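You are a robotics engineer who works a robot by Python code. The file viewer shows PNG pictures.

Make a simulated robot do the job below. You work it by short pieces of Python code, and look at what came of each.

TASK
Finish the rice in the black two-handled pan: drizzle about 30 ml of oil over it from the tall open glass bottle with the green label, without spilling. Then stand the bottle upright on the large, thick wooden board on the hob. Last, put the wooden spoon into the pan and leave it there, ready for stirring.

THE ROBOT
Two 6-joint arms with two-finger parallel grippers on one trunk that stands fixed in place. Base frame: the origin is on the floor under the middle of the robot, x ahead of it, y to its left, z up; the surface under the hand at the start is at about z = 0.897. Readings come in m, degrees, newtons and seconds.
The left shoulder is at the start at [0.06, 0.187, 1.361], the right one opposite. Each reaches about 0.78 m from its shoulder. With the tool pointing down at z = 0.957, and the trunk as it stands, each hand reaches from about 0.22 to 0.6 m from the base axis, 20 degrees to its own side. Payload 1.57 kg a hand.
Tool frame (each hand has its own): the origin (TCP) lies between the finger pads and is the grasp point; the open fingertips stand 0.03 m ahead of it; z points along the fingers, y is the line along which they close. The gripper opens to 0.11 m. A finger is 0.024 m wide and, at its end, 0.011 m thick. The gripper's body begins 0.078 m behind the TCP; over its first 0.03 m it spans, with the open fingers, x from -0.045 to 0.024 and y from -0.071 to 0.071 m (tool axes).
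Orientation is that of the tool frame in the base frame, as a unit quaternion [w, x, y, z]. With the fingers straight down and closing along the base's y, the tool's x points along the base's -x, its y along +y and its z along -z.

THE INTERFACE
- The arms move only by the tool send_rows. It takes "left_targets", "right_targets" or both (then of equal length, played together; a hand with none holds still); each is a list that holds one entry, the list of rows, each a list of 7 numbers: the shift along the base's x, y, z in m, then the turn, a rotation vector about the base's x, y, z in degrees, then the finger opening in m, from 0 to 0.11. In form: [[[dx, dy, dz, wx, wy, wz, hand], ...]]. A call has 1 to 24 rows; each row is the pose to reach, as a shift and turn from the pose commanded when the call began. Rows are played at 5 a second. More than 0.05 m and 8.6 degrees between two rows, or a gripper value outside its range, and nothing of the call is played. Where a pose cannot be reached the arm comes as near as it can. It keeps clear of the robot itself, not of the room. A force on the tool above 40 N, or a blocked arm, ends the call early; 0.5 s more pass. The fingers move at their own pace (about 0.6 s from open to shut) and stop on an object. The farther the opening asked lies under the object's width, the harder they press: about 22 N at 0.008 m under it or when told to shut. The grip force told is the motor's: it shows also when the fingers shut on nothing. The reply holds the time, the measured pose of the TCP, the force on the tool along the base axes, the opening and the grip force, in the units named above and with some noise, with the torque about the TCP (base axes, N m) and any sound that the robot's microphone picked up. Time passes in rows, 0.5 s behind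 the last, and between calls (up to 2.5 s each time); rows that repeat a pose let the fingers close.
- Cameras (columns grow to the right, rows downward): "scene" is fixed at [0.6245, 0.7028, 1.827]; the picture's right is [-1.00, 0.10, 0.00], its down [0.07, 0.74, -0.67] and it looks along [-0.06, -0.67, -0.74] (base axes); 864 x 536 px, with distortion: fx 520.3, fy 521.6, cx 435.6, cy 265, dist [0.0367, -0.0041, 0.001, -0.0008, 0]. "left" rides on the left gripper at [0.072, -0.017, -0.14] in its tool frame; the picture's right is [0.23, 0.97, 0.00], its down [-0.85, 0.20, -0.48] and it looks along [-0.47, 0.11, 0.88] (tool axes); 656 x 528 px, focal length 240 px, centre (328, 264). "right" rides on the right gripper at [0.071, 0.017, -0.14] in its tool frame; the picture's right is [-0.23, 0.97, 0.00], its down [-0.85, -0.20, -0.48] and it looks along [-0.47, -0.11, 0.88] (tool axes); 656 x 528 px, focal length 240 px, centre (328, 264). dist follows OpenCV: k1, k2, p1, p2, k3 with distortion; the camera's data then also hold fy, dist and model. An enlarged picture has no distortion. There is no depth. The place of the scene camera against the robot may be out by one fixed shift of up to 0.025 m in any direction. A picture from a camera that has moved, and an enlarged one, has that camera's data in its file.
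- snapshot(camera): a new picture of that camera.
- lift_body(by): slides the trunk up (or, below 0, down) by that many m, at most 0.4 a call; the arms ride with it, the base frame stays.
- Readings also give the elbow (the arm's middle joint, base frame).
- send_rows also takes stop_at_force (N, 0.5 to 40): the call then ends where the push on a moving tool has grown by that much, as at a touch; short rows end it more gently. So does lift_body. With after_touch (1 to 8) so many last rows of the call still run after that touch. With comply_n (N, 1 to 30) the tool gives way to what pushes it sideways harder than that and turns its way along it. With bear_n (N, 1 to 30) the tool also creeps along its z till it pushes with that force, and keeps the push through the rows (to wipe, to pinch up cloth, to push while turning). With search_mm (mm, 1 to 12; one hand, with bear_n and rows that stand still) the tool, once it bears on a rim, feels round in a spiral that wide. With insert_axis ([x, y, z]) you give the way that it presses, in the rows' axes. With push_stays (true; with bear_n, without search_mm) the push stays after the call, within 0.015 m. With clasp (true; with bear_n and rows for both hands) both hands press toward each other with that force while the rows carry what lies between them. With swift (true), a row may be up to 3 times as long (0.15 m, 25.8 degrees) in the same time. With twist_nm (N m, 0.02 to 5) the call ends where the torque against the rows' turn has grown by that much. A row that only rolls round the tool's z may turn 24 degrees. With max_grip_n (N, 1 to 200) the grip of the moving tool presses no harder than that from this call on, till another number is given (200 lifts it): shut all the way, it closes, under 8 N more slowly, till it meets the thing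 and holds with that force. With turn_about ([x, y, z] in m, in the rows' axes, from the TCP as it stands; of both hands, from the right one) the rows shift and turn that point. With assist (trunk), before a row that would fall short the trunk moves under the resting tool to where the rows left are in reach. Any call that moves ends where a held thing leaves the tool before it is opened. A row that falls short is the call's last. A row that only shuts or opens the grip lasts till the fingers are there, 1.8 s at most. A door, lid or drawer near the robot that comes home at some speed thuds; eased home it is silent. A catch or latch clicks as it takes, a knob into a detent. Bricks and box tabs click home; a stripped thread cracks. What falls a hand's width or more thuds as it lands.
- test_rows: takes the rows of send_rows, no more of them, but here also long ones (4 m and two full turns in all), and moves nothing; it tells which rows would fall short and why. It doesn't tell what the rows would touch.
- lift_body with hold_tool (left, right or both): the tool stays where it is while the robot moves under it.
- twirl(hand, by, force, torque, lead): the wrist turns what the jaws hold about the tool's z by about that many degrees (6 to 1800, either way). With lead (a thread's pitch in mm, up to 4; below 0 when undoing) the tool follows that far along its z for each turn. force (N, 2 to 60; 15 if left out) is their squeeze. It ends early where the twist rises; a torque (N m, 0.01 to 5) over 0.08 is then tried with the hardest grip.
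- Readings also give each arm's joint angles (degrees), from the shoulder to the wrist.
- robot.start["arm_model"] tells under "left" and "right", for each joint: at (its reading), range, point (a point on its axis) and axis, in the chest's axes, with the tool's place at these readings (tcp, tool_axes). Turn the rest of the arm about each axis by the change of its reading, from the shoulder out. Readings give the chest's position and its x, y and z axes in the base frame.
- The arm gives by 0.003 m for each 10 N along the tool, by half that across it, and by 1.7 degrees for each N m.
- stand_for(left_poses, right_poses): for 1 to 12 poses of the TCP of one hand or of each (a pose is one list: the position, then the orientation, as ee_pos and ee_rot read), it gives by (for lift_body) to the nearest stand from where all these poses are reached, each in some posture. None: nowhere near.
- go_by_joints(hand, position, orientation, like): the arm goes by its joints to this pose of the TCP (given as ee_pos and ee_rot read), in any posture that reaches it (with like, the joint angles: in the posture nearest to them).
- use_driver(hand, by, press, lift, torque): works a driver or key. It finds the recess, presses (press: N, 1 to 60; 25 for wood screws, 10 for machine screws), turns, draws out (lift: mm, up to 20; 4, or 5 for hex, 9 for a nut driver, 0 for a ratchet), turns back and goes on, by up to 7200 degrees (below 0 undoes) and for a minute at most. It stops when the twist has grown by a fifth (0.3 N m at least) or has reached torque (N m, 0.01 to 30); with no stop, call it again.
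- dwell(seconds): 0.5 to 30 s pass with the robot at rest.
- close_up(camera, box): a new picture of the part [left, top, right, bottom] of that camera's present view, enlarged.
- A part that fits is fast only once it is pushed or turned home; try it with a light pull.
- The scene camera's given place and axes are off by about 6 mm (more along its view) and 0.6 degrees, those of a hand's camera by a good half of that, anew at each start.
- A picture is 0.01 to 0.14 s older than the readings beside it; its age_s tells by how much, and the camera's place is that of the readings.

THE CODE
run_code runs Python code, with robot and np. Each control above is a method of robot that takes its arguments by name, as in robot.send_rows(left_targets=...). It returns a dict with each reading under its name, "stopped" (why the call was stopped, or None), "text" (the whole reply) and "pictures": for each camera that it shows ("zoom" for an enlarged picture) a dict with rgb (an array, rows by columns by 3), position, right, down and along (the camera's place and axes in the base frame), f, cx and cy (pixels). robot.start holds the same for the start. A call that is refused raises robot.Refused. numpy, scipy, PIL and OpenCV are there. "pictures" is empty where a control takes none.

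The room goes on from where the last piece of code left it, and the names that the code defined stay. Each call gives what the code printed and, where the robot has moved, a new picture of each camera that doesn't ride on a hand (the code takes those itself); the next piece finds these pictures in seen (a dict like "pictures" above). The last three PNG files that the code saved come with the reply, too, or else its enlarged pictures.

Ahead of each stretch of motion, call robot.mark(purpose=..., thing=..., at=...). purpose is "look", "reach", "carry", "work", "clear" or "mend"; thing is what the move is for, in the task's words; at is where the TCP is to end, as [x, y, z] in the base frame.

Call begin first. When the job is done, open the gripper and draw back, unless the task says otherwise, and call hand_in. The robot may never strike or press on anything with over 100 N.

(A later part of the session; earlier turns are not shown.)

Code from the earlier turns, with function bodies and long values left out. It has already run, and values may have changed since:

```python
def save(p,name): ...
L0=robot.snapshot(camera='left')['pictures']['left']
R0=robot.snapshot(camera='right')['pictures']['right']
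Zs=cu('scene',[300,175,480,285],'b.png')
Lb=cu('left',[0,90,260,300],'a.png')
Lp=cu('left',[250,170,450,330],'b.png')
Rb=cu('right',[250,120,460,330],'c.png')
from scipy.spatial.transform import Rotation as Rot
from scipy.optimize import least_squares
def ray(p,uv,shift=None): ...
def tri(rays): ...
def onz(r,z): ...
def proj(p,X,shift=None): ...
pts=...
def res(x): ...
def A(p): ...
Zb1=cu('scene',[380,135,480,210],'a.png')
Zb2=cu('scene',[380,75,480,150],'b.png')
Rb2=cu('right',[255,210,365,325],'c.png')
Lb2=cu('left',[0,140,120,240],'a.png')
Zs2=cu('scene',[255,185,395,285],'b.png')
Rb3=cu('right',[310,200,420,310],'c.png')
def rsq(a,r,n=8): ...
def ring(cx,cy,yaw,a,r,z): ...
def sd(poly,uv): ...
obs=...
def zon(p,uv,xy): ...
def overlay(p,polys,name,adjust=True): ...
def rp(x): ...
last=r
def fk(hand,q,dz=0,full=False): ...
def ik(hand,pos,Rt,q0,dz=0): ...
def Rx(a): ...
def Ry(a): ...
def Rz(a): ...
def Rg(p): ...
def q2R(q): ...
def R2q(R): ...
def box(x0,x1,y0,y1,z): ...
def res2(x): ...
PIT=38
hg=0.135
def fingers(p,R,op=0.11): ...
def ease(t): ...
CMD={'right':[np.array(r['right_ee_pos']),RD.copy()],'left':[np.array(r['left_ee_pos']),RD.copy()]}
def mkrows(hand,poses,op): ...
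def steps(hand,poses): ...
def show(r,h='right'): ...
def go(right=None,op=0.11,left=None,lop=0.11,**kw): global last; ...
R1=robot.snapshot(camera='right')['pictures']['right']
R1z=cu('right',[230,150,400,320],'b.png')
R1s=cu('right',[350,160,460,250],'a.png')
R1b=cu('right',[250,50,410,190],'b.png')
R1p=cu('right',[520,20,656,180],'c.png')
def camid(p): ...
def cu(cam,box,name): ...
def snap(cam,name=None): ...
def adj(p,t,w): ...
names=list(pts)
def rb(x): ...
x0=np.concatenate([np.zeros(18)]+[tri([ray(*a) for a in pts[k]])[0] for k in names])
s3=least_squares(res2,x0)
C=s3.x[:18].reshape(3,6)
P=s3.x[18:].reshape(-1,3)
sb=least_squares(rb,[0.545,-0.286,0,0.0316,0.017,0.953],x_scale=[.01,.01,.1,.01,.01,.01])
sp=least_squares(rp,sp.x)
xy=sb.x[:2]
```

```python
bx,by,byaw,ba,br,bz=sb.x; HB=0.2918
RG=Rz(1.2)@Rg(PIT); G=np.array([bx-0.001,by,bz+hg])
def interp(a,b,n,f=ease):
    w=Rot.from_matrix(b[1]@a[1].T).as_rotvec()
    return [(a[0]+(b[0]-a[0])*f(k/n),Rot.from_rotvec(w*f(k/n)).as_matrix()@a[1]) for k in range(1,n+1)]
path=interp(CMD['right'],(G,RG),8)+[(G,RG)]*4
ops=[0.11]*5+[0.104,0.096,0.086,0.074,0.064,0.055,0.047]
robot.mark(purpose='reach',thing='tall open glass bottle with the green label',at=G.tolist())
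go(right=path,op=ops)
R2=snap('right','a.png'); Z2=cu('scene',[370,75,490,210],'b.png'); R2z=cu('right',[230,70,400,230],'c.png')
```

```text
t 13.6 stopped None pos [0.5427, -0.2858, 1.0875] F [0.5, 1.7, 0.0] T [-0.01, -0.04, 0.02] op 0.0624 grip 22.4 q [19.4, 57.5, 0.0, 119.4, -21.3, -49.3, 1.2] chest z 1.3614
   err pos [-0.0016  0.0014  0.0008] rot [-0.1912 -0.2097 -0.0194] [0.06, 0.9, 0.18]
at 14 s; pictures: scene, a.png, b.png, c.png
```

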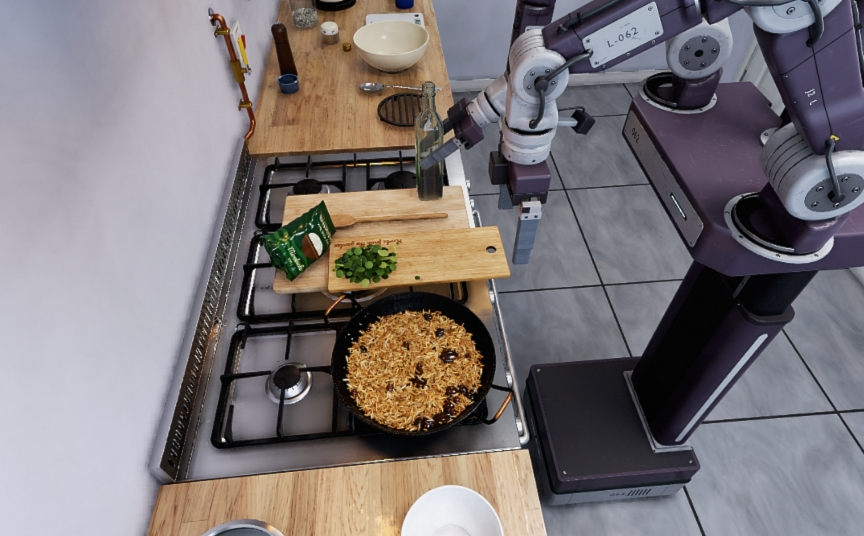

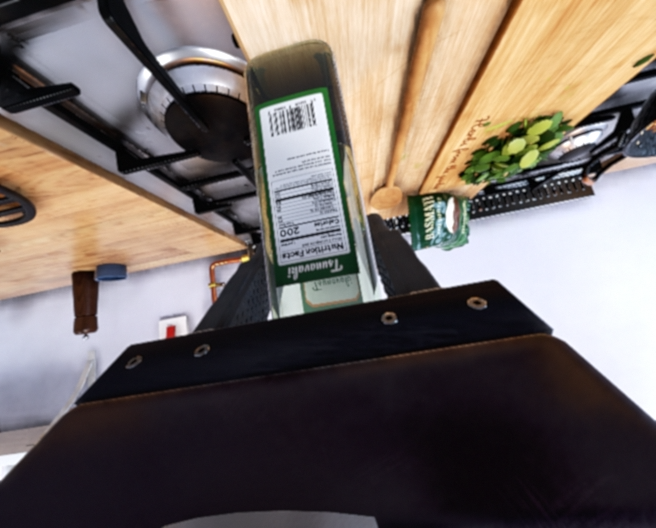

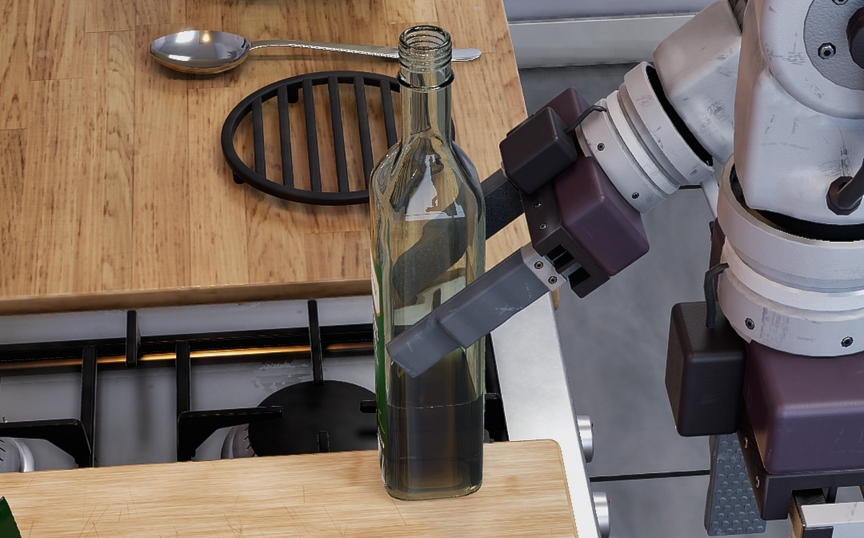

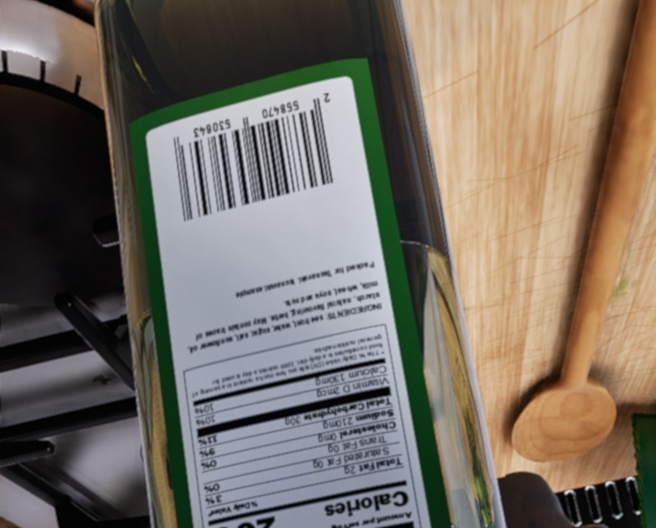

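```python
OP=0.047
# interior model
def inner(zb=0.006,wall=0.003,d=0.001):
    zs=np.arange(zb+d/2,HB,d); g=np.arange(-0.032+d/2,0.032,d); X,Y=np.meshgrid(g,g); out=[]
    for z in zs:
        a=np.interp(z,[0,0.198,0.205,0.212,0.222,0.232,HB],[0.0315,0.0315,0.030,0.0266,0.0196,0.0136,0.0136])-wall
        rr=min(a,np.interp(z,[0,0.198,0.222],[0.0165-wall,0.0165-wall,0.017]))
        m=np.hypot(np.maximum(abs(X)-(a-rr),0),np.maximum(abs(Y)-(a-rr),0))<=rr
        out.append(np.c_[X[m],Y[m],np.full(m.sum(),z)])
    return np.vstack(out)
VX=inner(); V0=(VX[:,2]<0.072).sum()*1e-3; print('V0',V0,'cap',len(VX)*1e-3,'ml/mm',(abs(VX[:,2]-0.0505)<4e-4).sum()*1e-3)
YAW,PSI=31,23
def Bm(tilt,yaw=YAW,psi=PSI): return Rz(yaw)@Rx(-tilt)@Rz(psi)
def keep(tilt,psi=PSI):
    u=Bm(tilt,0,psi)[2]; lip=u[2]*HB-0.0106*np.hypot(u[0],u[1]); return (VX@u<lip).sum()*1e-3
print([(t,round(keep(t))) for t in (80,84,86,87,88,88.5,89,89.5,90,90.5,91)])
RT=Rg(PIT)   # tool in bottle frame
TB=np.array([-0.002,0,hg+0.001])
def pose_m(M,B): return (np.array(M)+B@(TB-[0,0,HB]),B@RT)
M75=np.array([0.592,0.175,1.135]); Tend=pose_m(M75,Bm(75))[0]
path=[];N=24;q=np.array(last['right_joint angles'])
LP=np.array([0.43,0.335,1.215]);LR=Rz(-35)@Rg(72)
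lpath=interp(CMD['left'],(LP,LR),14); lpath+= [lpath[-1]]*(N-14)
for k in range(1,N+1):
    t=k/N; u=ease(np.clip((t-0.1)/0.9,0,1)); v=ease(np.clip((t-0.17)/0.83,0,1)); up=ease(min(t/0.35,1))
    B=Bm(75*v,1.2+(YAW-1.2)*u,PSI*u)
    p=G+(Tend-G)*u; p[2]=G[2]+0.06*up+(Tend[2]-G[2]-0.06)*v**2
    path.append((p,B@RT)); q,e=ik('right',p,B@RT,q)
    base=np.array([p+B@(np.r_[c,0]-TB) for c in rsq(ba,br)]); mouth=p+B@([0,0,HB]-TB)
    js=fk('right',q,full=True)[2]
    print(k,p.round(3),np.round(q),round(e,1),'base low',base[base[:,2].argmin()].round(3),'mouth',mouth.round(3),'wrist',js[5].round(2))
print(steps('right',path),steps('left',lpath))
ql,e=ik('left',LP,LR,last['left_joint angles']);print(ql,e)
def camat(hand,p,R):
    s_=-1 if hand=='left' else 1
    return dict(position=p+R@[0.072,0.017*s_,-0.14],right=R@[-0.226*s_,0.974,0],down=R@[-0.855,-0.198*s_,-0.478],along=R@[-0.466,-0.108*s_,0.878],f=240,cx=328,cy=264)
print(proj(camat('left',LP,LR),np.array([[0.592,0.175,1.06],[0.58,0.19,0.95],[0.66,0.05,1.06],M75])))
print(robot.test_rows(right_targets=[mkrows('right',path,OP)],left_targets=[mkrows('left',lpath,0.11)])['text'])
```

```text
V0 203.28 cap 669.096 ml/mm 3.08
[(80, 556), (84, 427), (86, 344), (87, 303), (88, 261), (88.5, 240), (89, 220), (89.5, 200), (90, 180), (90.5, 161), (91, 142)]
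1 [ 0.544 -0.287  1.089] [ 20.  58.   0. 118. -22. -48.   2.] 0.0 base low [ 0.577 -0.271  0.953] mouth [ 0.546 -0.287  1.245] wrist [ 0.35 -0.29  1.24]
2 [ 0.544 -0.287  1.095] [ 20.  56.   0. 119. -22. -48.   2.] 0.0 base low [ 0.577 -0.271  0.959] mouth [ 0.546 -0.287  1.251] wrist [ 0.35 -0.29  1.24]
3 [ 0.545 -0.286  1.104] [ 20.  55.   0. 120. -23. -47.   3.] 0.0 base low [ 0.577 -0.27   0.968] mouth [ 0.547 -0.286  1.26 ] wrist [ 0.35 -0.29  1.25]
4 [ 0.546 -0.282  1.115] [ 19.  52.   0. 120. -24. -45.   4.] 0.0 base low [ 0.579 -0.265  0.979] mouth [ 0.548 -0.282  1.27 ] wrist [ 0.35 -0.29  1.26]
5 [ 0.549 -0.274  1.125] [ 18.  50.   0. 121. -24. -44.   4.] 0.0 base low [ 0.565 -0.243  0.989] mouth [ 0.551 -0.273  1.281] wrist [ 0.36 -0.28  1.27]
6 [ 0.553 -0.263  1.135] [ 16.  49.   0. 121. -23. -42.   3.] 0.0 base low [ 0.568 -0.235  0.998] mouth [ 0.555 -0.257  1.29 ] wrist [ 0.36 -0.27  1.28]
7 [ 0.559 -0.248  1.142] [ 14.  47.   0. 121. -21. -41.  -0.] 0.0 base low [ 0.573 -0.226  1.004] mouth [ 0.56  -0.236  1.297] wrist [ 0.37 -0.26  1.29]
8 [ 0.565 -0.232  1.146] [ 11.  47.   0. 120. -18. -40.  -5.] 0.0 base low [ 0.579 -0.216  1.007] mouth [ 0.565 -0.211  1.3  ] wrist [ 0.37 -0.25  1.3 ]
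9 [ 0.572 -0.213  1.145] [  7.  47.   0. 119. -14. -39. -10.] 0.0 base low [ 0.586 -0.206  1.006] mouth [ 0.57  -0.182  1.298] wrist [ 0.38 -0.23  1.3 ]
10 [ 0.579 -0.193  1.144] [  3.  48.   0. 118.  -9. -38. -18.] 0.0 base low [ 0.597 -0.195  1.005] mouth [ 0.574 -0.15   1.294] wrist [ 0.39 -0.2   1.29]
11 [ 0.588 -0.171  1.143] [ -1.  49.   0. 116.  -3. -37. -26.] 0.0 base low [ 0.607 -0.185  1.004] mouth [ 0.578 -0.116  1.288] wrist [ 0.4  -0.18  1.29]
12 [ 0.596 -0.149  1.14 ] [ -5.  50.   0. 113.   3. -36. -35.] 0.0 base low [ 0.618 -0.174  1.003] mouth [ 0.582 -0.081  1.28 ] wrist [ 0.4  -0.16  1.29]
13 [ 0.604 -0.126  1.138] [ -9.  52.   0. 110.  10. -35. -44.] 0.0 base low [ 0.63  -0.162  1.004] mouth [ 0.584 -0.046  1.27 ] wrist [ 0.41 -0.13  1.28]
14 [ 0.613 -0.103  1.134] [-13.  54.   0. 106.  17. -34. -55.] 0.0 base low [ 0.643 -0.151  1.005] mouth [ 0.586 -0.012  1.258] wrist [ 0.42 -0.11  1.28]
15 [ 0.621 -0.08   1.13 ] [-16.  56.   0. 102.  24. -34. -65.] 0.0 base low [ 0.656 -0.139  1.006] mouth [0.587 0.021 1.244] wrist [ 0.42 -0.08  1.27]
16 [ 0.63  -0.058  1.125] [-20.  59.   0.  98.  31. -34. -76.] 0.0 base low [ 0.67  -0.126  1.009] mouth [0.588 0.051 1.228] wrist [ 0.43 -0.05  1.26]
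17 [ 0.637 -0.037  1.12 ] [-23.  62.   0.  93.  38. -34. -86.] 0.0 base low [ 0.683 -0.114  1.011] mouth [0.589 0.079 1.212] wrist [ 0.44 -0.03  1.25]
18 [ 0.645 -0.018  1.115] [-25.  65.   0.  87.  43. -35. -96.] 0.0 base low [ 0.696 -0.102  1.014] mouth [0.589 0.104 1.196] wrist [ 0.44 -0.01  1.25]
19 [ 0.651 -0.     1.11 ] [ -27.   68.    0.   82.   48.  -35. -104.] 0.0 base low [ 0.71  -0.088  1.017] mouth [0.59  0.125 1.18 ] wrist [0.44 0.01 1.24]
20 [0.657 0.015 1.106] [ -29.   71.    0.   77.   53.  -36. -112.] 0.0 base low [ 0.72  -0.077  1.019] mouth [0.59  0.142 1.165] wrist [0.45 0.03 1.23]
21 [0.662 0.027 1.102] [ -31.   74.    0.   72.   56.  -37. -119.] 0.0 base low [ 0.729 -0.068  1.022] mouth [0.591 0.156 1.153] wrist [0.45 0.04 1.22]
22 [0.665 0.037 1.098] [ -32.   76.    0.   68.   59.  -37. -124.] 0.0 base low [ 0.735 -0.06   1.023] mouth [0.591 0.167 1.143] wrist [0.45 0.05 1.21]
23 [0.667 0.043 1.096] [ -32.   78.    0.   66.   60.  -37. -127.] 0.0 base low [ 0.739 -0.056  1.024] mouth [0.592 0.173 1.137] wrist [0.45 0.06 1.21]
24 [0.668 0.045 1.095] [ -32.   78.    0.   65.   61.  -37. -128.] 0.0 base low [ 0.74  -0.054  1.025] mouth [0.592 0.175 1.135] wrist [0.45 0.06 1.21]
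(np.float64(0.024826663705269494), np.float64(6.625640513683415)) (np.float64(0.021326333498986463), np.float64(4.174420728663824))
[ 31.7113  27.3346   0.     107.6836  25.8383  40.6156 -85.8305] 1.5773683397975442e-13
[[285.718  280.1707]
 [299.6111 233.3991]
 [250.4701 311.7458]
 [276.3944 317.4192]]
every row is in reach
at 14 s; pictures: scene
```

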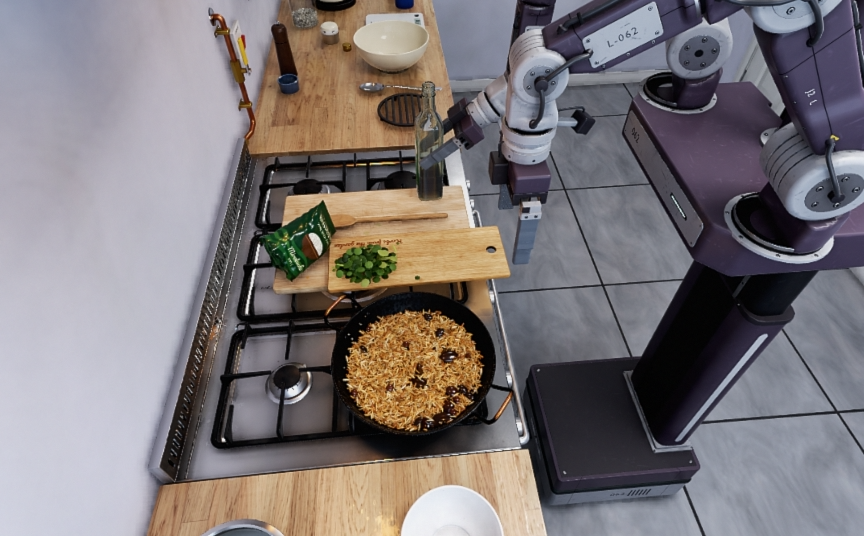

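```python
R2zz=cu('right',[315,120,375,175],None)
LR=Rz(-35)@Rg(63)
lpath=interp(CMD['left'],(LP,LR),14); lpath+= [lpath[-1]]*(N-14)
path=[]
for k in range(1,N+1):
    t=k/N; u=ease(np.clip((t-0.1)/0.9,0,1)); v=ease(np.clip((t-0.17)/0.83,0,1)); up=ease(min(t/0.35,1))
    B=Bm(75*v,1.2+(YAW-1.2)*u,PSI*u)
    p=G+(Tend-G)*u; p[2]=G[2]+0.072*up+(Tend[2]-G[2]-0.072)*v**2
    path.append((p,B@RT))
robot.mark(purpose='carry',thing='oil bottle, to over the rice in the pan',at=Tend.tolist())
go(right=path,op=OP,left=lpath)
Z3=cu('scene',[320,170,540,380],'a.png'); L3=snap('left','b.png'); R3=snap('right','c.png')
```

```text
t 19.5 stopped None pos [0.6645, 0.0475, 1.0964] F [0.1, -0.4, -4.2] T [0.14, 0.1, 0.02] op 0.0616 grip 20.8 q [-32.8, 77.1, 0.0, 66.7, 60.6, -38.2, -127.2] chest z 1.3602
   err pos [-0.0035  0.0026  0.001 ] rot [-0.1813 -0.0248 -0.0356] None
t 19.5 stopped None pos [0.4258, 0.3364, 1.2151] F [0.3, -1.7, -0.4] T [-0.01, 0.01, 0.01] op 0.1099 grip 0.0 q [37.3, 25.9, 0.0, 113.4, 42.1, 39.8, -104.9] chest z 1.3602
   err pos [-0.0042  0.0014  0.0001] rot [0.0455 0.1952 0.1616] None
at 20 s; pictures: scene, a.png, b.png, c.png
```

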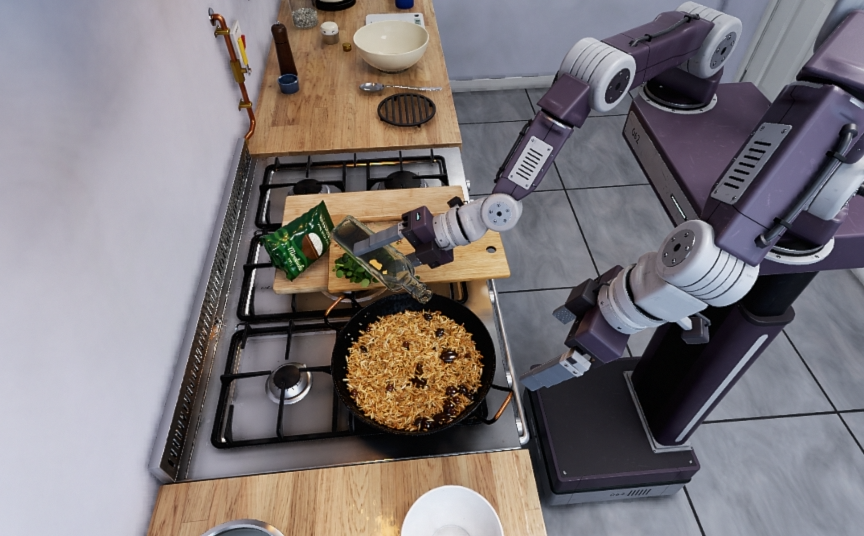

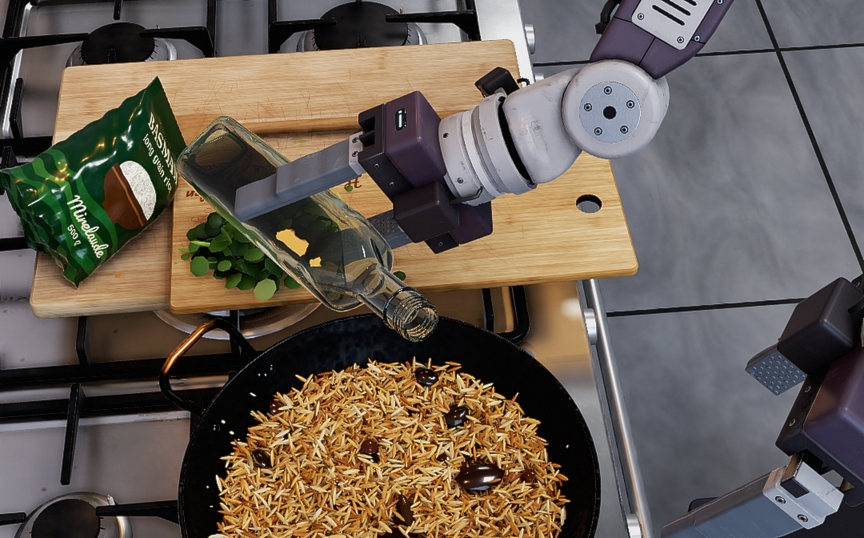

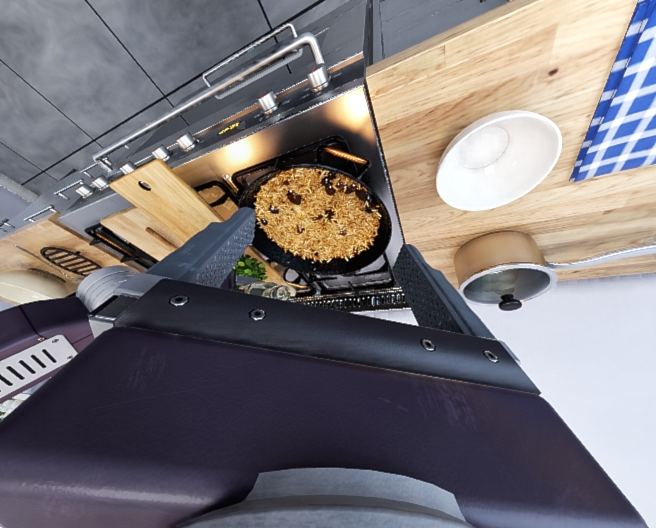

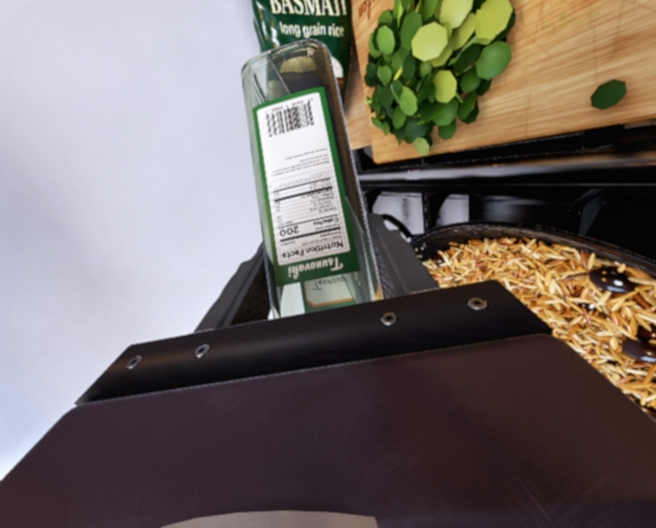

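```python
def bottle_now(r=None):
    r=r or last
    R=q2R(r['right_ee_rot']); B=R@RT.T; O=np.array(r['right_ee_pos'])-B@TB
    return O,B
rr=robot.snapshot(camera='right'); print(rr['text'])
O,B=bottle_now(rr if 'right_ee_pos' in rr else None); print(O,np.degrees(np.arccos(B[2,2])),O+B[:,2]*HB)
def brings(O,B):
    return [O+ring(0,0,0,a,r_,h)@B.T for a,r_,h in((ba,br,0.003),(ba,br,0.2),(0.0137,0.0137,HB))]
Z3b=cu('scene',[322,205,442,315],None); overlay(Z3b,brings(O,B),'a.png')
R3b=cu('right',[225,30,375,150],'b.png')
R3c=cu('right',[290,150,420,310],'c.png')
```

```text
taken
[ 0.7336 -0.0641  1.0608] 75.16819926700649 [0.5885 0.1778 1.1355]
at 20 s; pictures: a.png, b.png, c.png
```

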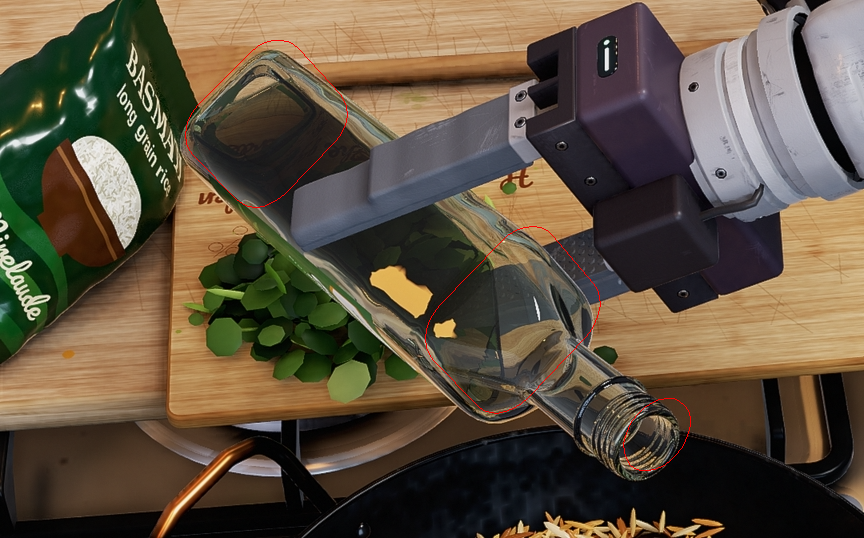

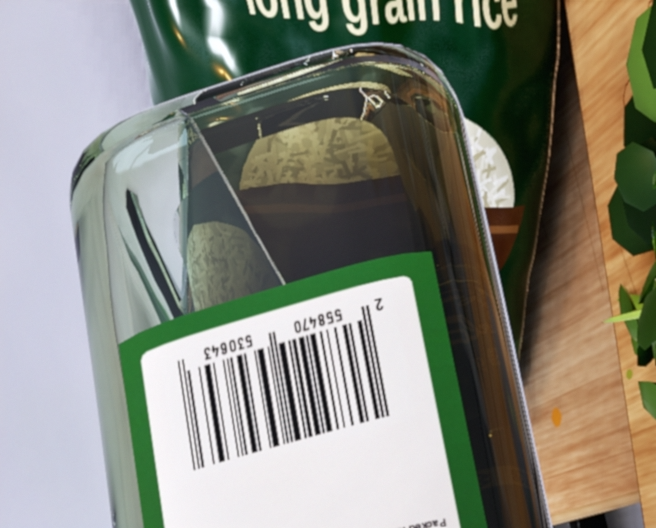

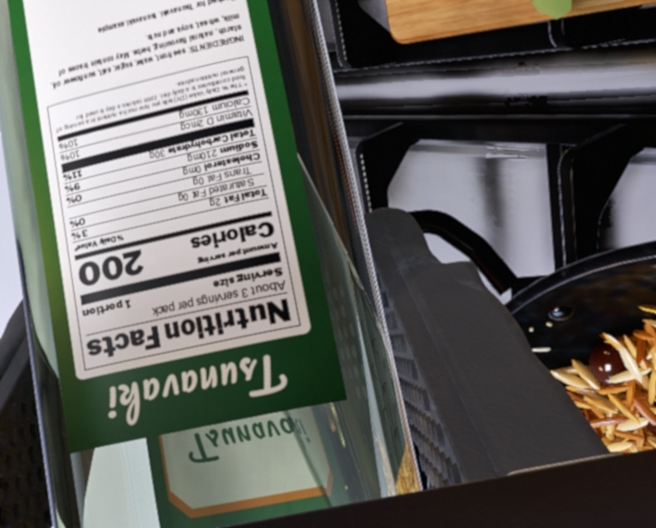

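```python
def tobottle(p,O,B):
    q=dict(A(p)); q['position']=B.T@(q['position']-O)
    for k in('right','down','along'): q[k]=B.T@q[k]
    return q
# camera pose in the bottle frame (rigid while gripped), refined on the outline
cb=tobottle(R3,O,B)
def tofull(p,uv): return ((uv[0]-p['cx'])/p['f']*240.1+328,(uv[1]-p['cy'])/p['f']*240.1+264)
sil=[tofull(R3b,u) for u in[(71,210),(92,350),(120,510),(200,91),(300,60),(475,160),(520,380),(548,510)]]+[tofull(R3c,u) for u in [(318,20),(358,200),(398,370),(420,480),(8,220),(22,300)]]
def rs(x):
    q=adj(cb,x[:3],x[3:6]); a=0.0316
    Pp=np.vstack([ring(0,0,0,a,x[6],0.004),ring(0,0,0,a-0.003,x[6]-0.002,0),ring(0,0,0,a,x[6],0.2)])
    poly=proj(q,Pp); return [sd(poly,uv)/0.4 for uv in sil]+list(x[:3]/0.003)+list(x[3:6]/0.015)+[(x[6]-0.017)/0.003]
ss=least_squares(rs,[0,0,0,0,0,0,0.017],x_scale=0.01); print(ss.x[:3],np.degrees(ss.x[3:6]),ss.x[6],np.round(ss.fun,1))
CB=adj(cb,ss.x[:3],ss.x[3:6]); CR=ss.x[6]
def hit(p,uv,wall=0.0025):
    o,d=ray(CB,tofull(p,uv)); t=np.arange(0.05,0.3,0.00005); X=o+t[:,None]*d
    a=0.0316-wall; r_=CR-wall
    f=np.hypot(np.maximum(abs(X[:,0])-(a-r_),0),np.maximum(abs(X[:,1])-(a-r_),0))-r_
    i=np.argmax(f<0) if (f<0).any() else f.argmin()
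    return X[i]
def upv(p):
    q=A(p); Mw=np.array([q['right'],q['down'],q['along']]).T; Mb=np.array([CB['right'],CB['down'],CB['along']]).T
    u=Mb@Mw.T@np.array([0,0,1.]); return u/np.linalg.norm(u)
def gauge(p,uvs):
    u=upv(p); H=VX@u; lip=u[2]*HB-0.0106*np.hypot(u[0],u[1])
    print('tilt',round(np.degrees(np.arccos(u[2])),2),'keep',(H<lip).sum()*1e-3)
    for uv in uvs:
        X=hit(p,uv); print('  ',X,'level',round(X@u*1000,2),'head',round((X@u-lip)*1000,2),'V',(H<X@u).sum()*1e-3)
gauge(R3b,[(193,122),(240,203),(284,282)]); gauge(R3c,[(298,153),(335,222),(365,285)])
gauge(R2z,[(402,243),(430,246)])
```

```text
[0.0047 0.001  0.0001] [ 1.1983  0.3161 -0.5571] 0.018414042475829867 [ 1.7 -0.3 -4.8 -0.3  0.3  1.1 -0.4 -0.5 -1.6 -0.8  1.6  0.2  3.1  0.1  1.6  0.3  0.   1.4  0.4 -0.6  0.5]
tilt 74.42 keep 629.2330000000001
   [-0.0291 -0.0076  0.0056] level 18.84 head -49.31 V 204.012
   [-0.0291 -0.0027  0.0215] level 18.76 head -49.39 V 203.261
   [-0.0291  0.0016  0.0363] level 18.89 head -49.25 V 204.572
tilt 74.42 keep 629.2330000000001
   [-0.0262  0.0223  0.1073] level 18.49 head -49.65 V 200.698
   [-0.0224  0.0261  0.119 ] level 16.82 head -51.32 V 185.132
   [-0.0144  0.0294  0.1285] level 13.52 head -54.62 V 156.062
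tilt 1.28 keep 668.982
   [-0.0252  0.0235  0.0737] level 73.17 head -218.32 V 207.124
   [-0.016   0.0288  0.0689] level 68.52 head -222.97 V 192.609
at 20 s; pictures: none, as the robot has not moved
```

```python
u3=upv(R3c); sec=[]
for p,uv in [(R3b,(284,282)),(R3c,(298,153)),(R3c,(335,222)),(R3c,(365,285))]:
    o,d=ray(CB,tofull(p,uv)); X=o+d*(0.01883-o@u3)/(d@u3); sec.append(X); print(X)
ST=dict(M=M75.copy(),tilt=75.)
def tiltto(tilt,M,n,hold=0,f=ease):
    M=np.array(M); ps=[pose_m(ST['M']+(M-ST['M'])*f(k/n),Bm(ST['tilt']+(tilt-ST['tilt'])*f(k/n))) for k in range(1,n+1)]
    go(right=ps+[ps[-1]]*hold,op=OP); ST.update(M=M,tilt=tilt)
M1=np.array([0.592,0.175,1.068])
robot.mark(purpose='work',thing='drizzle about 30 ml of oil over the rice',at=pose_m(M1,Bm(90))[0].tolist())
tiltto(86,M1,10)
def looks():
    global Rw,Zw,Lw
    Rw=cu('right',[270,30,400,150],'a.png'); Zw=cu('scene',[370,270,470,370],'b.png'); Lw=cu('left',[235,190,345,300],'c.png')
looks()
```

```text
[-0.029   0.0016  0.0361]
[-0.0269  0.0223  0.1076]
[-0.0263  0.0259  0.1204]
[-0.0249  0.0286  0.1314]
t 21.8 stopped None pos [0.669, 0.0415, 1.0588] F [-0.5, -0.3, -5.6] T [0.1, 0.08, -0.01] op 0.0616 grip 21.0 q [-34.3, 89.7, 0.0, 53.8, 61.6, -46.1, -135.3] chest z 1.3602
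   err pos [-0.0015  0.0007  0.0009] rot [ 0.1309  0.3233 -0.1293] None
at 24 s; pictures: scene, a.png, b.png, c.png
```

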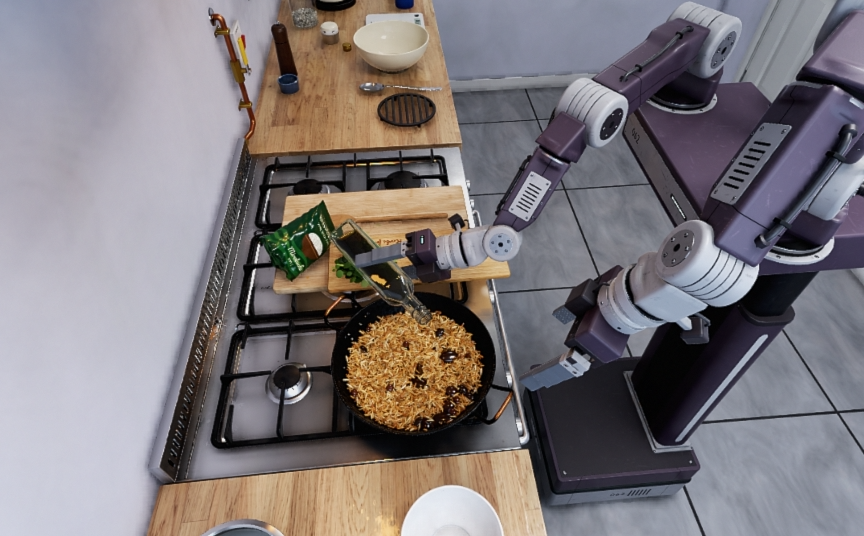

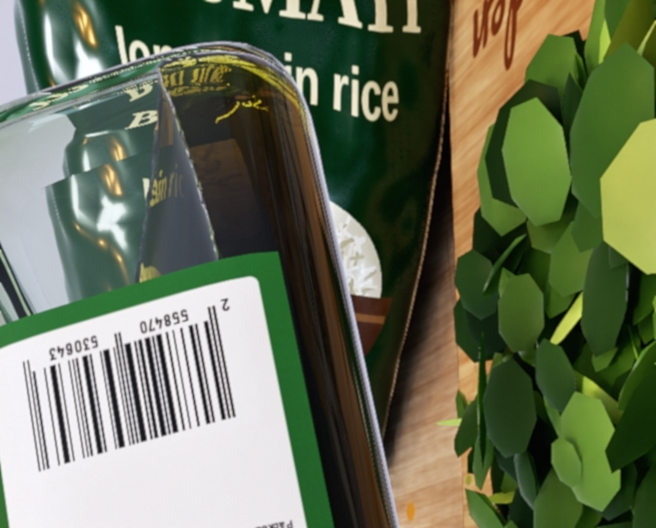

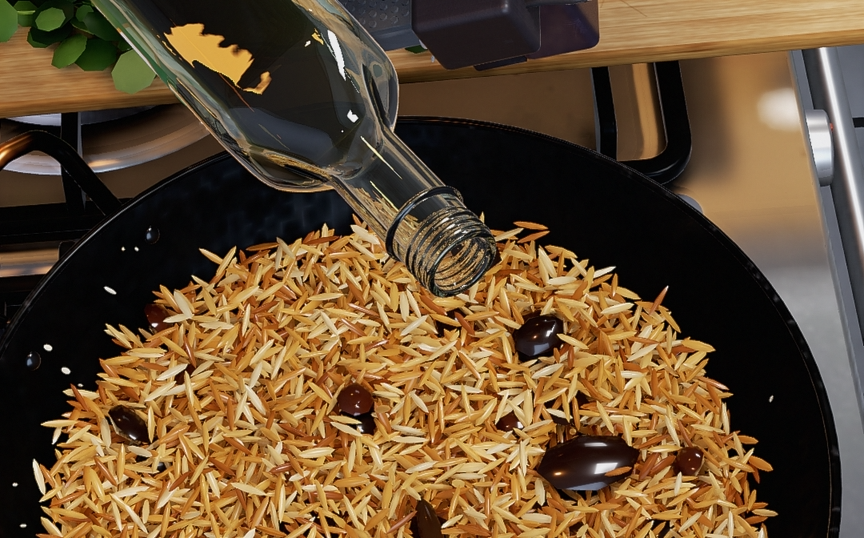

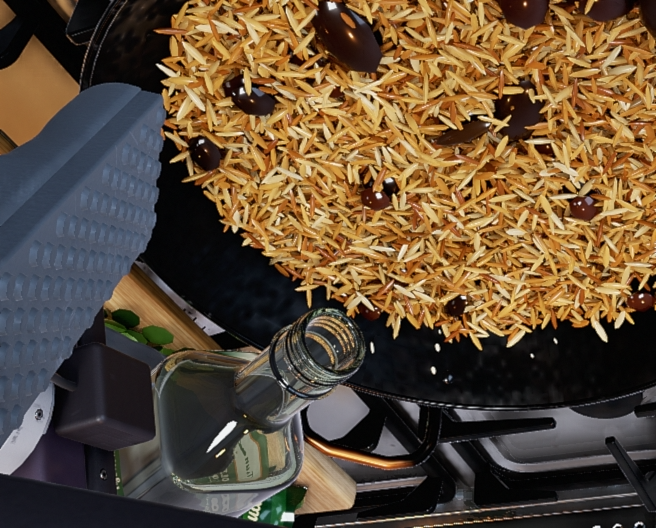

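```python
gauge(Rw,[(164,92),(190,172),(217,258)])
print(tri([ray(A(Zw),(464,266)),ray(A(Lw),(334,342))]))
import time
t0=time.time()
Rw=cu('right',[270,30,400,150],'a.png'); Rw2=cu('right',[300,200,420,310],'b.png'); print(time.time()-t0)
```

```text
tilt 85.0 keep 386.034
   [-0.0291  0.0109  0.007 ] level 1.63 head -13.26 V 212.653
   [-0.0291  0.0125  0.0214] level 1.47 head -13.42 V 210.669
   [-0.0291  0.0139  0.0363] level 1.42 head -13.47 V 210.011
(array([0.5931, 0.1792, 1.0705]), [0.0026, 0.0026])
49.908621072769165
at 28 s; pictures: a.png, b.png
```

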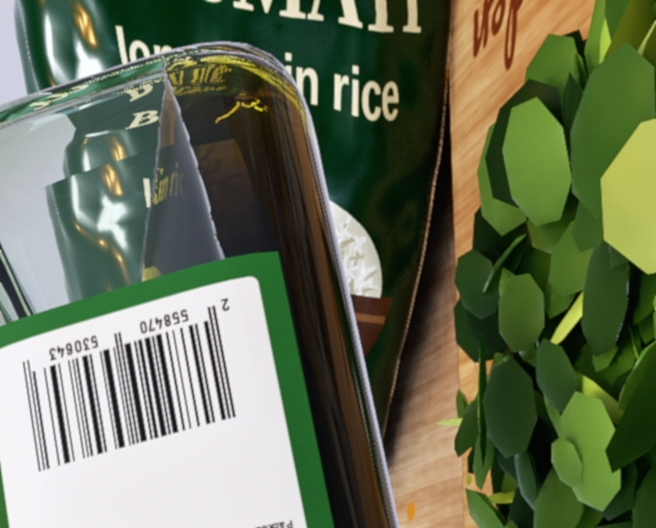

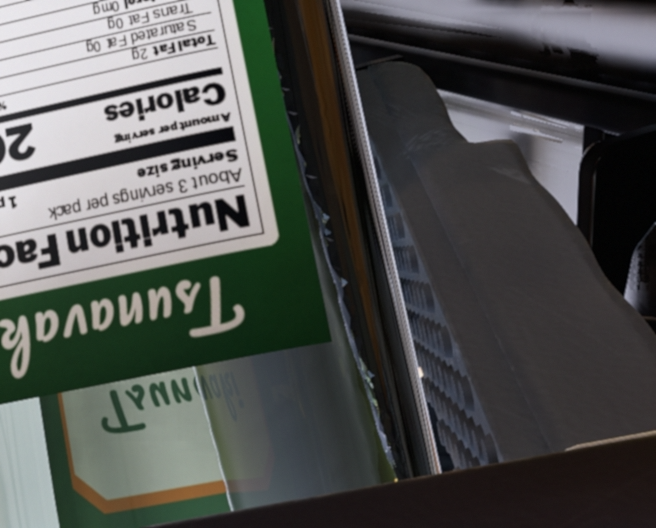

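```python
gauge(Rw,[(169,92),(195,172),(222,258)]); gauge(Rw2,[(283,100),(322,225),(345,305),(390,470)])
Rw_86,Rw2_86=Rw,Rw2
tiltto(90.6,[0.594,0.177,1.058],12)
Lw=cu('left',[245,195,335,285],'c.png'); Rw2=cu('right',[300,200,420,310],'b.png')
```

```text
tilt 84.99 keep 386.202
   [-0.0291  0.0116  0.0072] level 1.0 head -13.91 V 204.811
   [-0.0291  0.0131  0.0216] level 0.86 head -14.05 V 203.137
   [-0.029   0.0146  0.0365] level 0.82 head -14.1 V 202.555
tilt 84.99 keep 386.202
   [-0.0263  0.0221  0.1216] level 0.25 head -14.66 V 195.68
   [-0.0251  0.0236  0.1363] level -0.28 head -15.19 V 189.241
   [-0.0245  0.0244  0.1454] level -0.39 head -15.3 V 187.9
   [-0.0232  0.0256  0.1637] level -0.4 head -15.31 V 187.70600000000002
t 33.8 stopped None pos [0.6713, 0.0434, 1.0618] F [-0.3, 0.3, -4.4] T [0.07, 0.08, -0.01] op 0.0616 grip 20.1 q [-35.2, 92.7, 0.0, 49.0, 63.0, -49.0, -140.5] chest z 1.3602
   err pos [-0.0014  0.0009  0.0014] rot [ 0.0067  0.1638 -0.1517] None
at 36 s; pictures: scene, c.png, b.png
```

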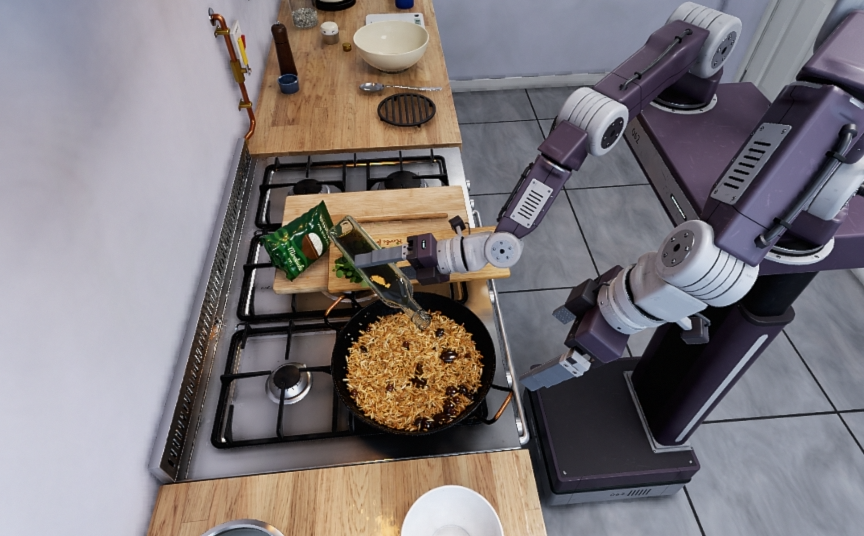

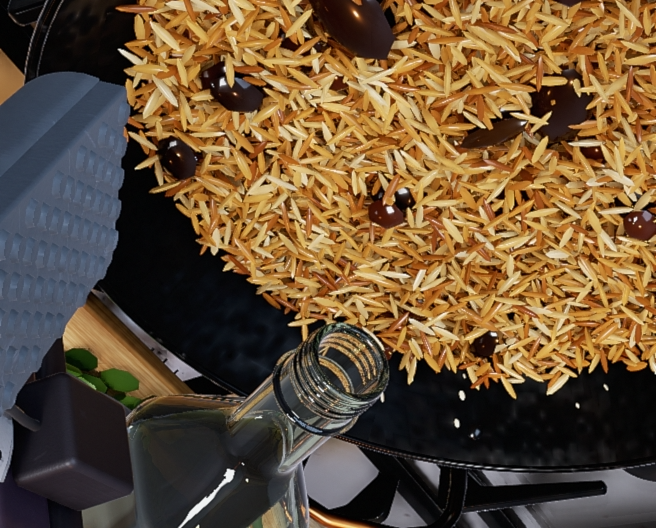

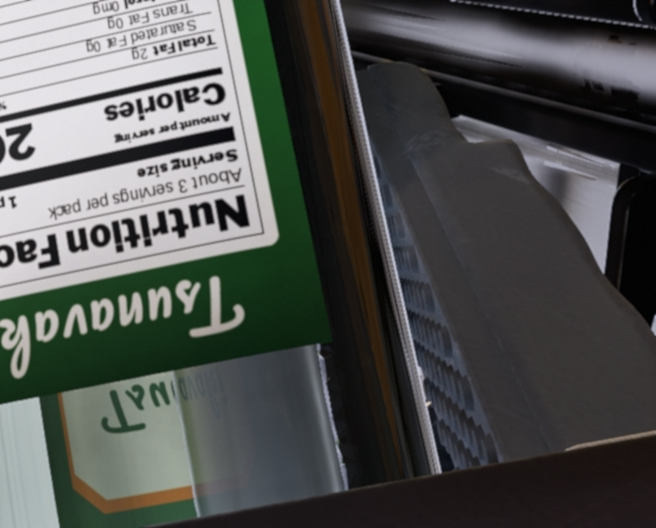

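```python
gauge(Rw2,[(322,352),(344,480)])
Rw=cu('right',[270,30,400,150],'a.png'); Rw2=cu('right',[300,200,420,310],'b.png');Lw=cu('left',[245,195,335,285],'c.png')
```

```text
tilt 89.85 keep 186.31
   [-0.0271  0.0209  0.1503] level -8.52 head 1.32 V 203.733
   [-0.0273  0.0205  0.1639] level -8.08 head 1.76 V 209.564
at 36 s; pictures: a.png, b.png, c.png
```

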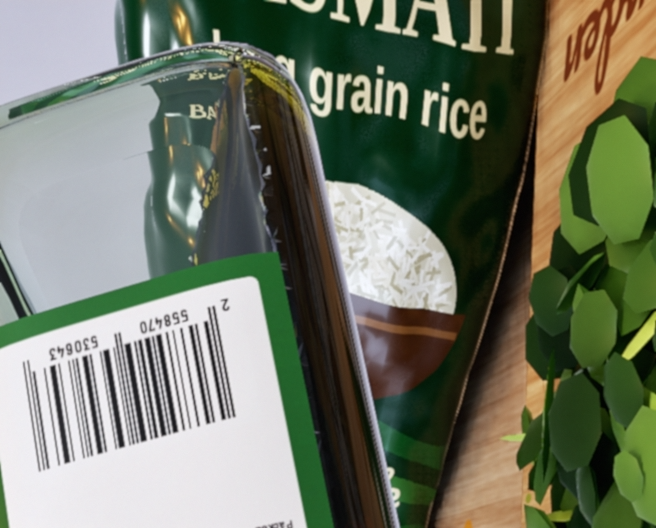

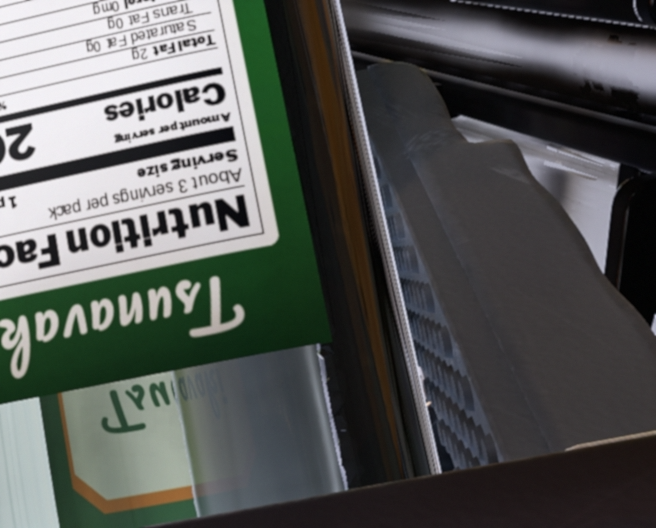

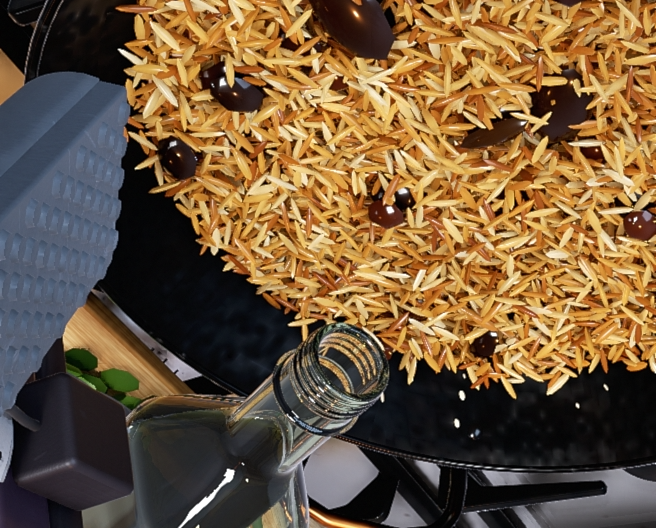

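```python
gauge(Rw,[(245,100),(262,170),(280,252)])
Rw_0,Rw2_0,Lw_0=Rw,Rw2,Lw
tiltto(91.3,[0.596,0.179,1.056],5)
Lw=cu('left',[245,195,335,285],'c.png'); Rw2=cu('right',[300,200,420,310],'b.png')
```

```text
tilt 89.85 keep 186.31
   [-0.0265  0.0219  0.009 ] level -10.04 head -0.2 V 183.745
   [-0.0262  0.0223  0.0211] level -10.48 head -0.64 V 178.391
   [-0.0261  0.0225  0.0349] level -10.67 head -0.83 V 175.919
t 36.7 stopped None pos [0.6736, 0.0465, 1.0616] F [-0.9, -0.1, -4.7] T [0.04, 0.07, 0.02] op 0.0616 grip 20.5 q [-35.3, 93.9, 0.0, 46.5, 64.1, -48.8, -142.5] chest z 1.3602
   err pos [-0.001   0.0019  0.0013] rot [ 0.0764  0.3896 -0.1097] None
at 39 s; pictures: scene, c.png, b.png
```

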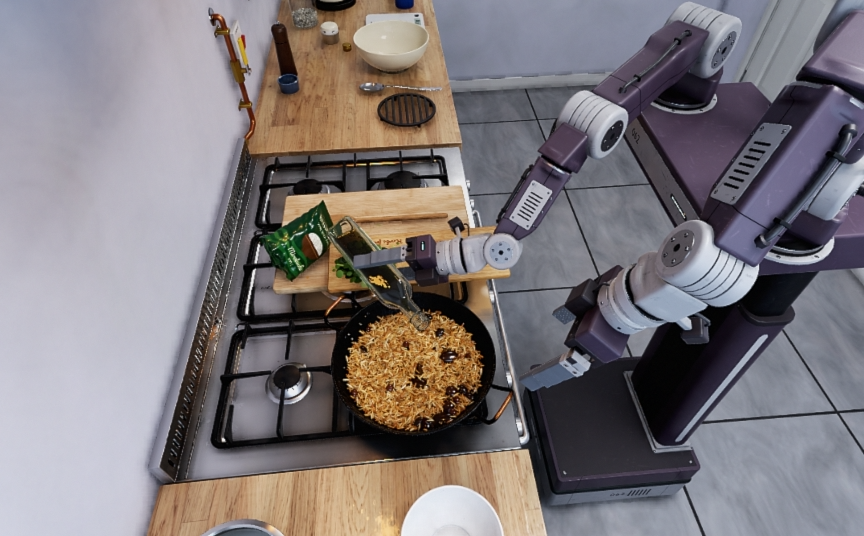

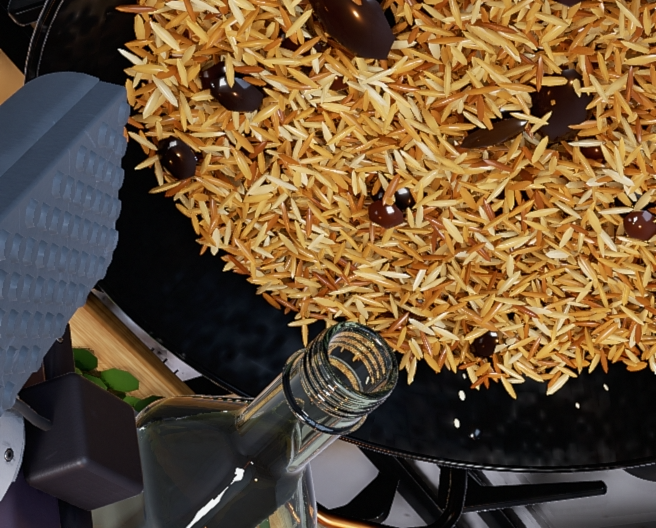

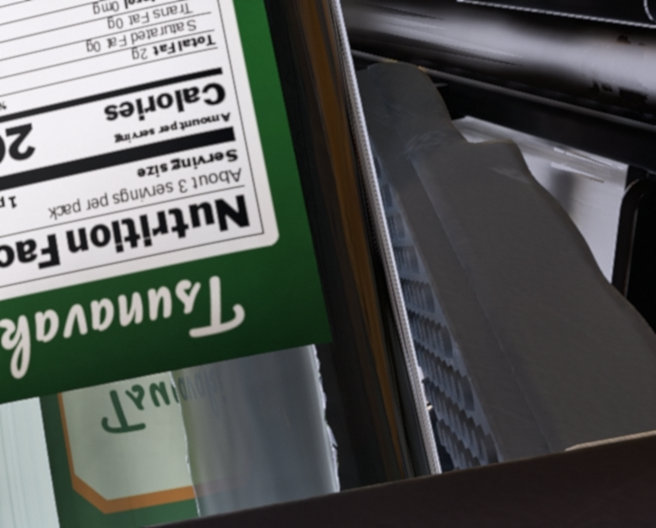

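```python
gauge(Rw2,[(318,352),(338,480)])
Zw=cu('scene',[380,295,465,385],'a.png'); Rw2=cu('right',[300,200,420,310],'b.png');Lw=cu('left',[245,195,335,285],'c.png')
```

```text
tilt 90.4 keep 164.824
   [-0.0273  0.0205  0.1503] level -9.52 head 3.14 V 206.15200000000002
   [-0.0276  0.0199  0.1638] level -8.98 head 3.69 V 213.626
at 39 s; pictures: a.png, b.png, c.png
```

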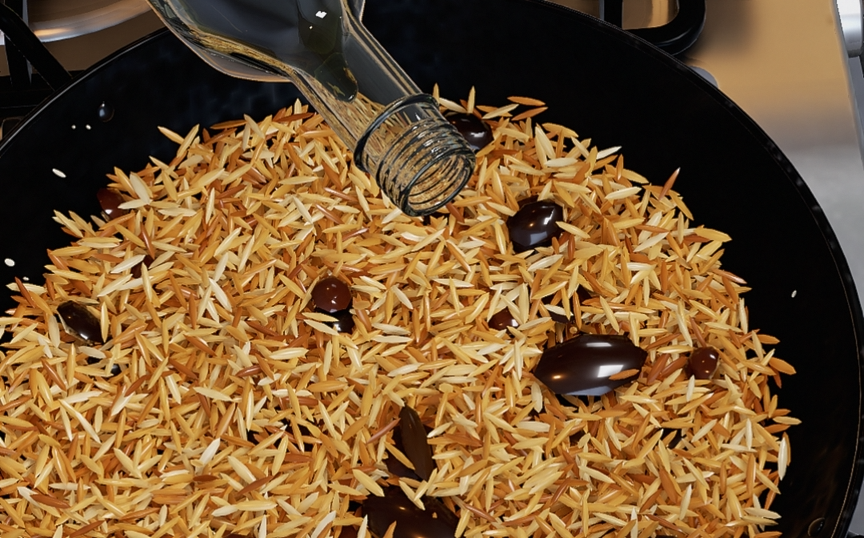

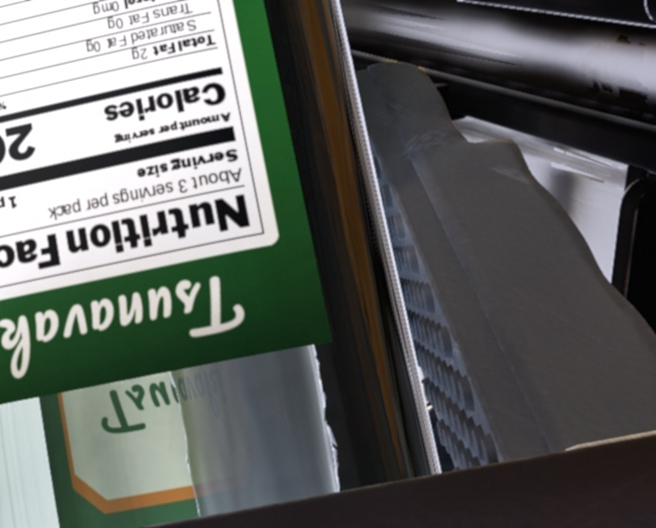

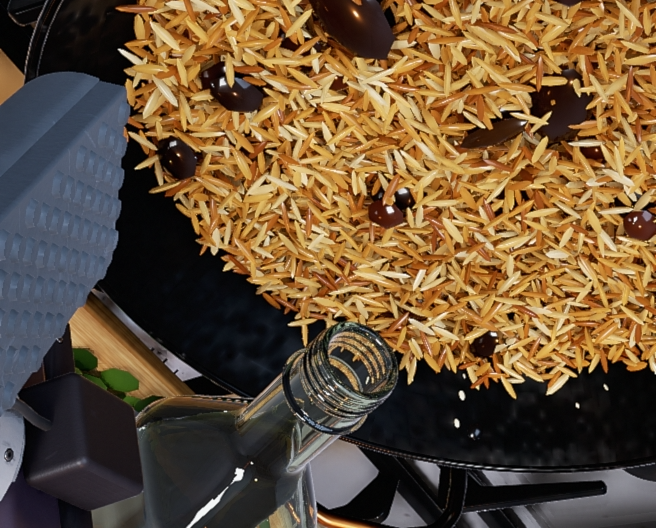

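```python
Rw2_1,Lw_1,Zw_1=Rw2,Lw,Zw
def looks():
    global Rw2,Zw,Lw
    Zw=cu('scene',[380,295,465,385],'a.png'); Rw2=cu('right',[300,200,420,310],'b.png');Lw=cu('left',[245,195,335,285],'c.png')
    gauge(Rw2,[])
tiltto(92.0,[0.597,0.181,1.054],5)
looks()
```

```text
t 39.9 stopped None pos [0.673, 0.048, 1.0617] F [-0.1, -0.7, -4.9] T [0.04, 0.03, -0.05] op 0.0616 grip 20.5 q [-35.8, 94.9, 0.0, 44.9, 64.5, -49.4, -143.4] chest z 1.3602
   err pos [-0.0026  0.0014  0.0015] rot [ 0.1498  0.0773 -0.1775] None
tilt 91.22 keep 134.14600000000002
at 41 s; pictures: scene, a.png, b.png, c.png
```

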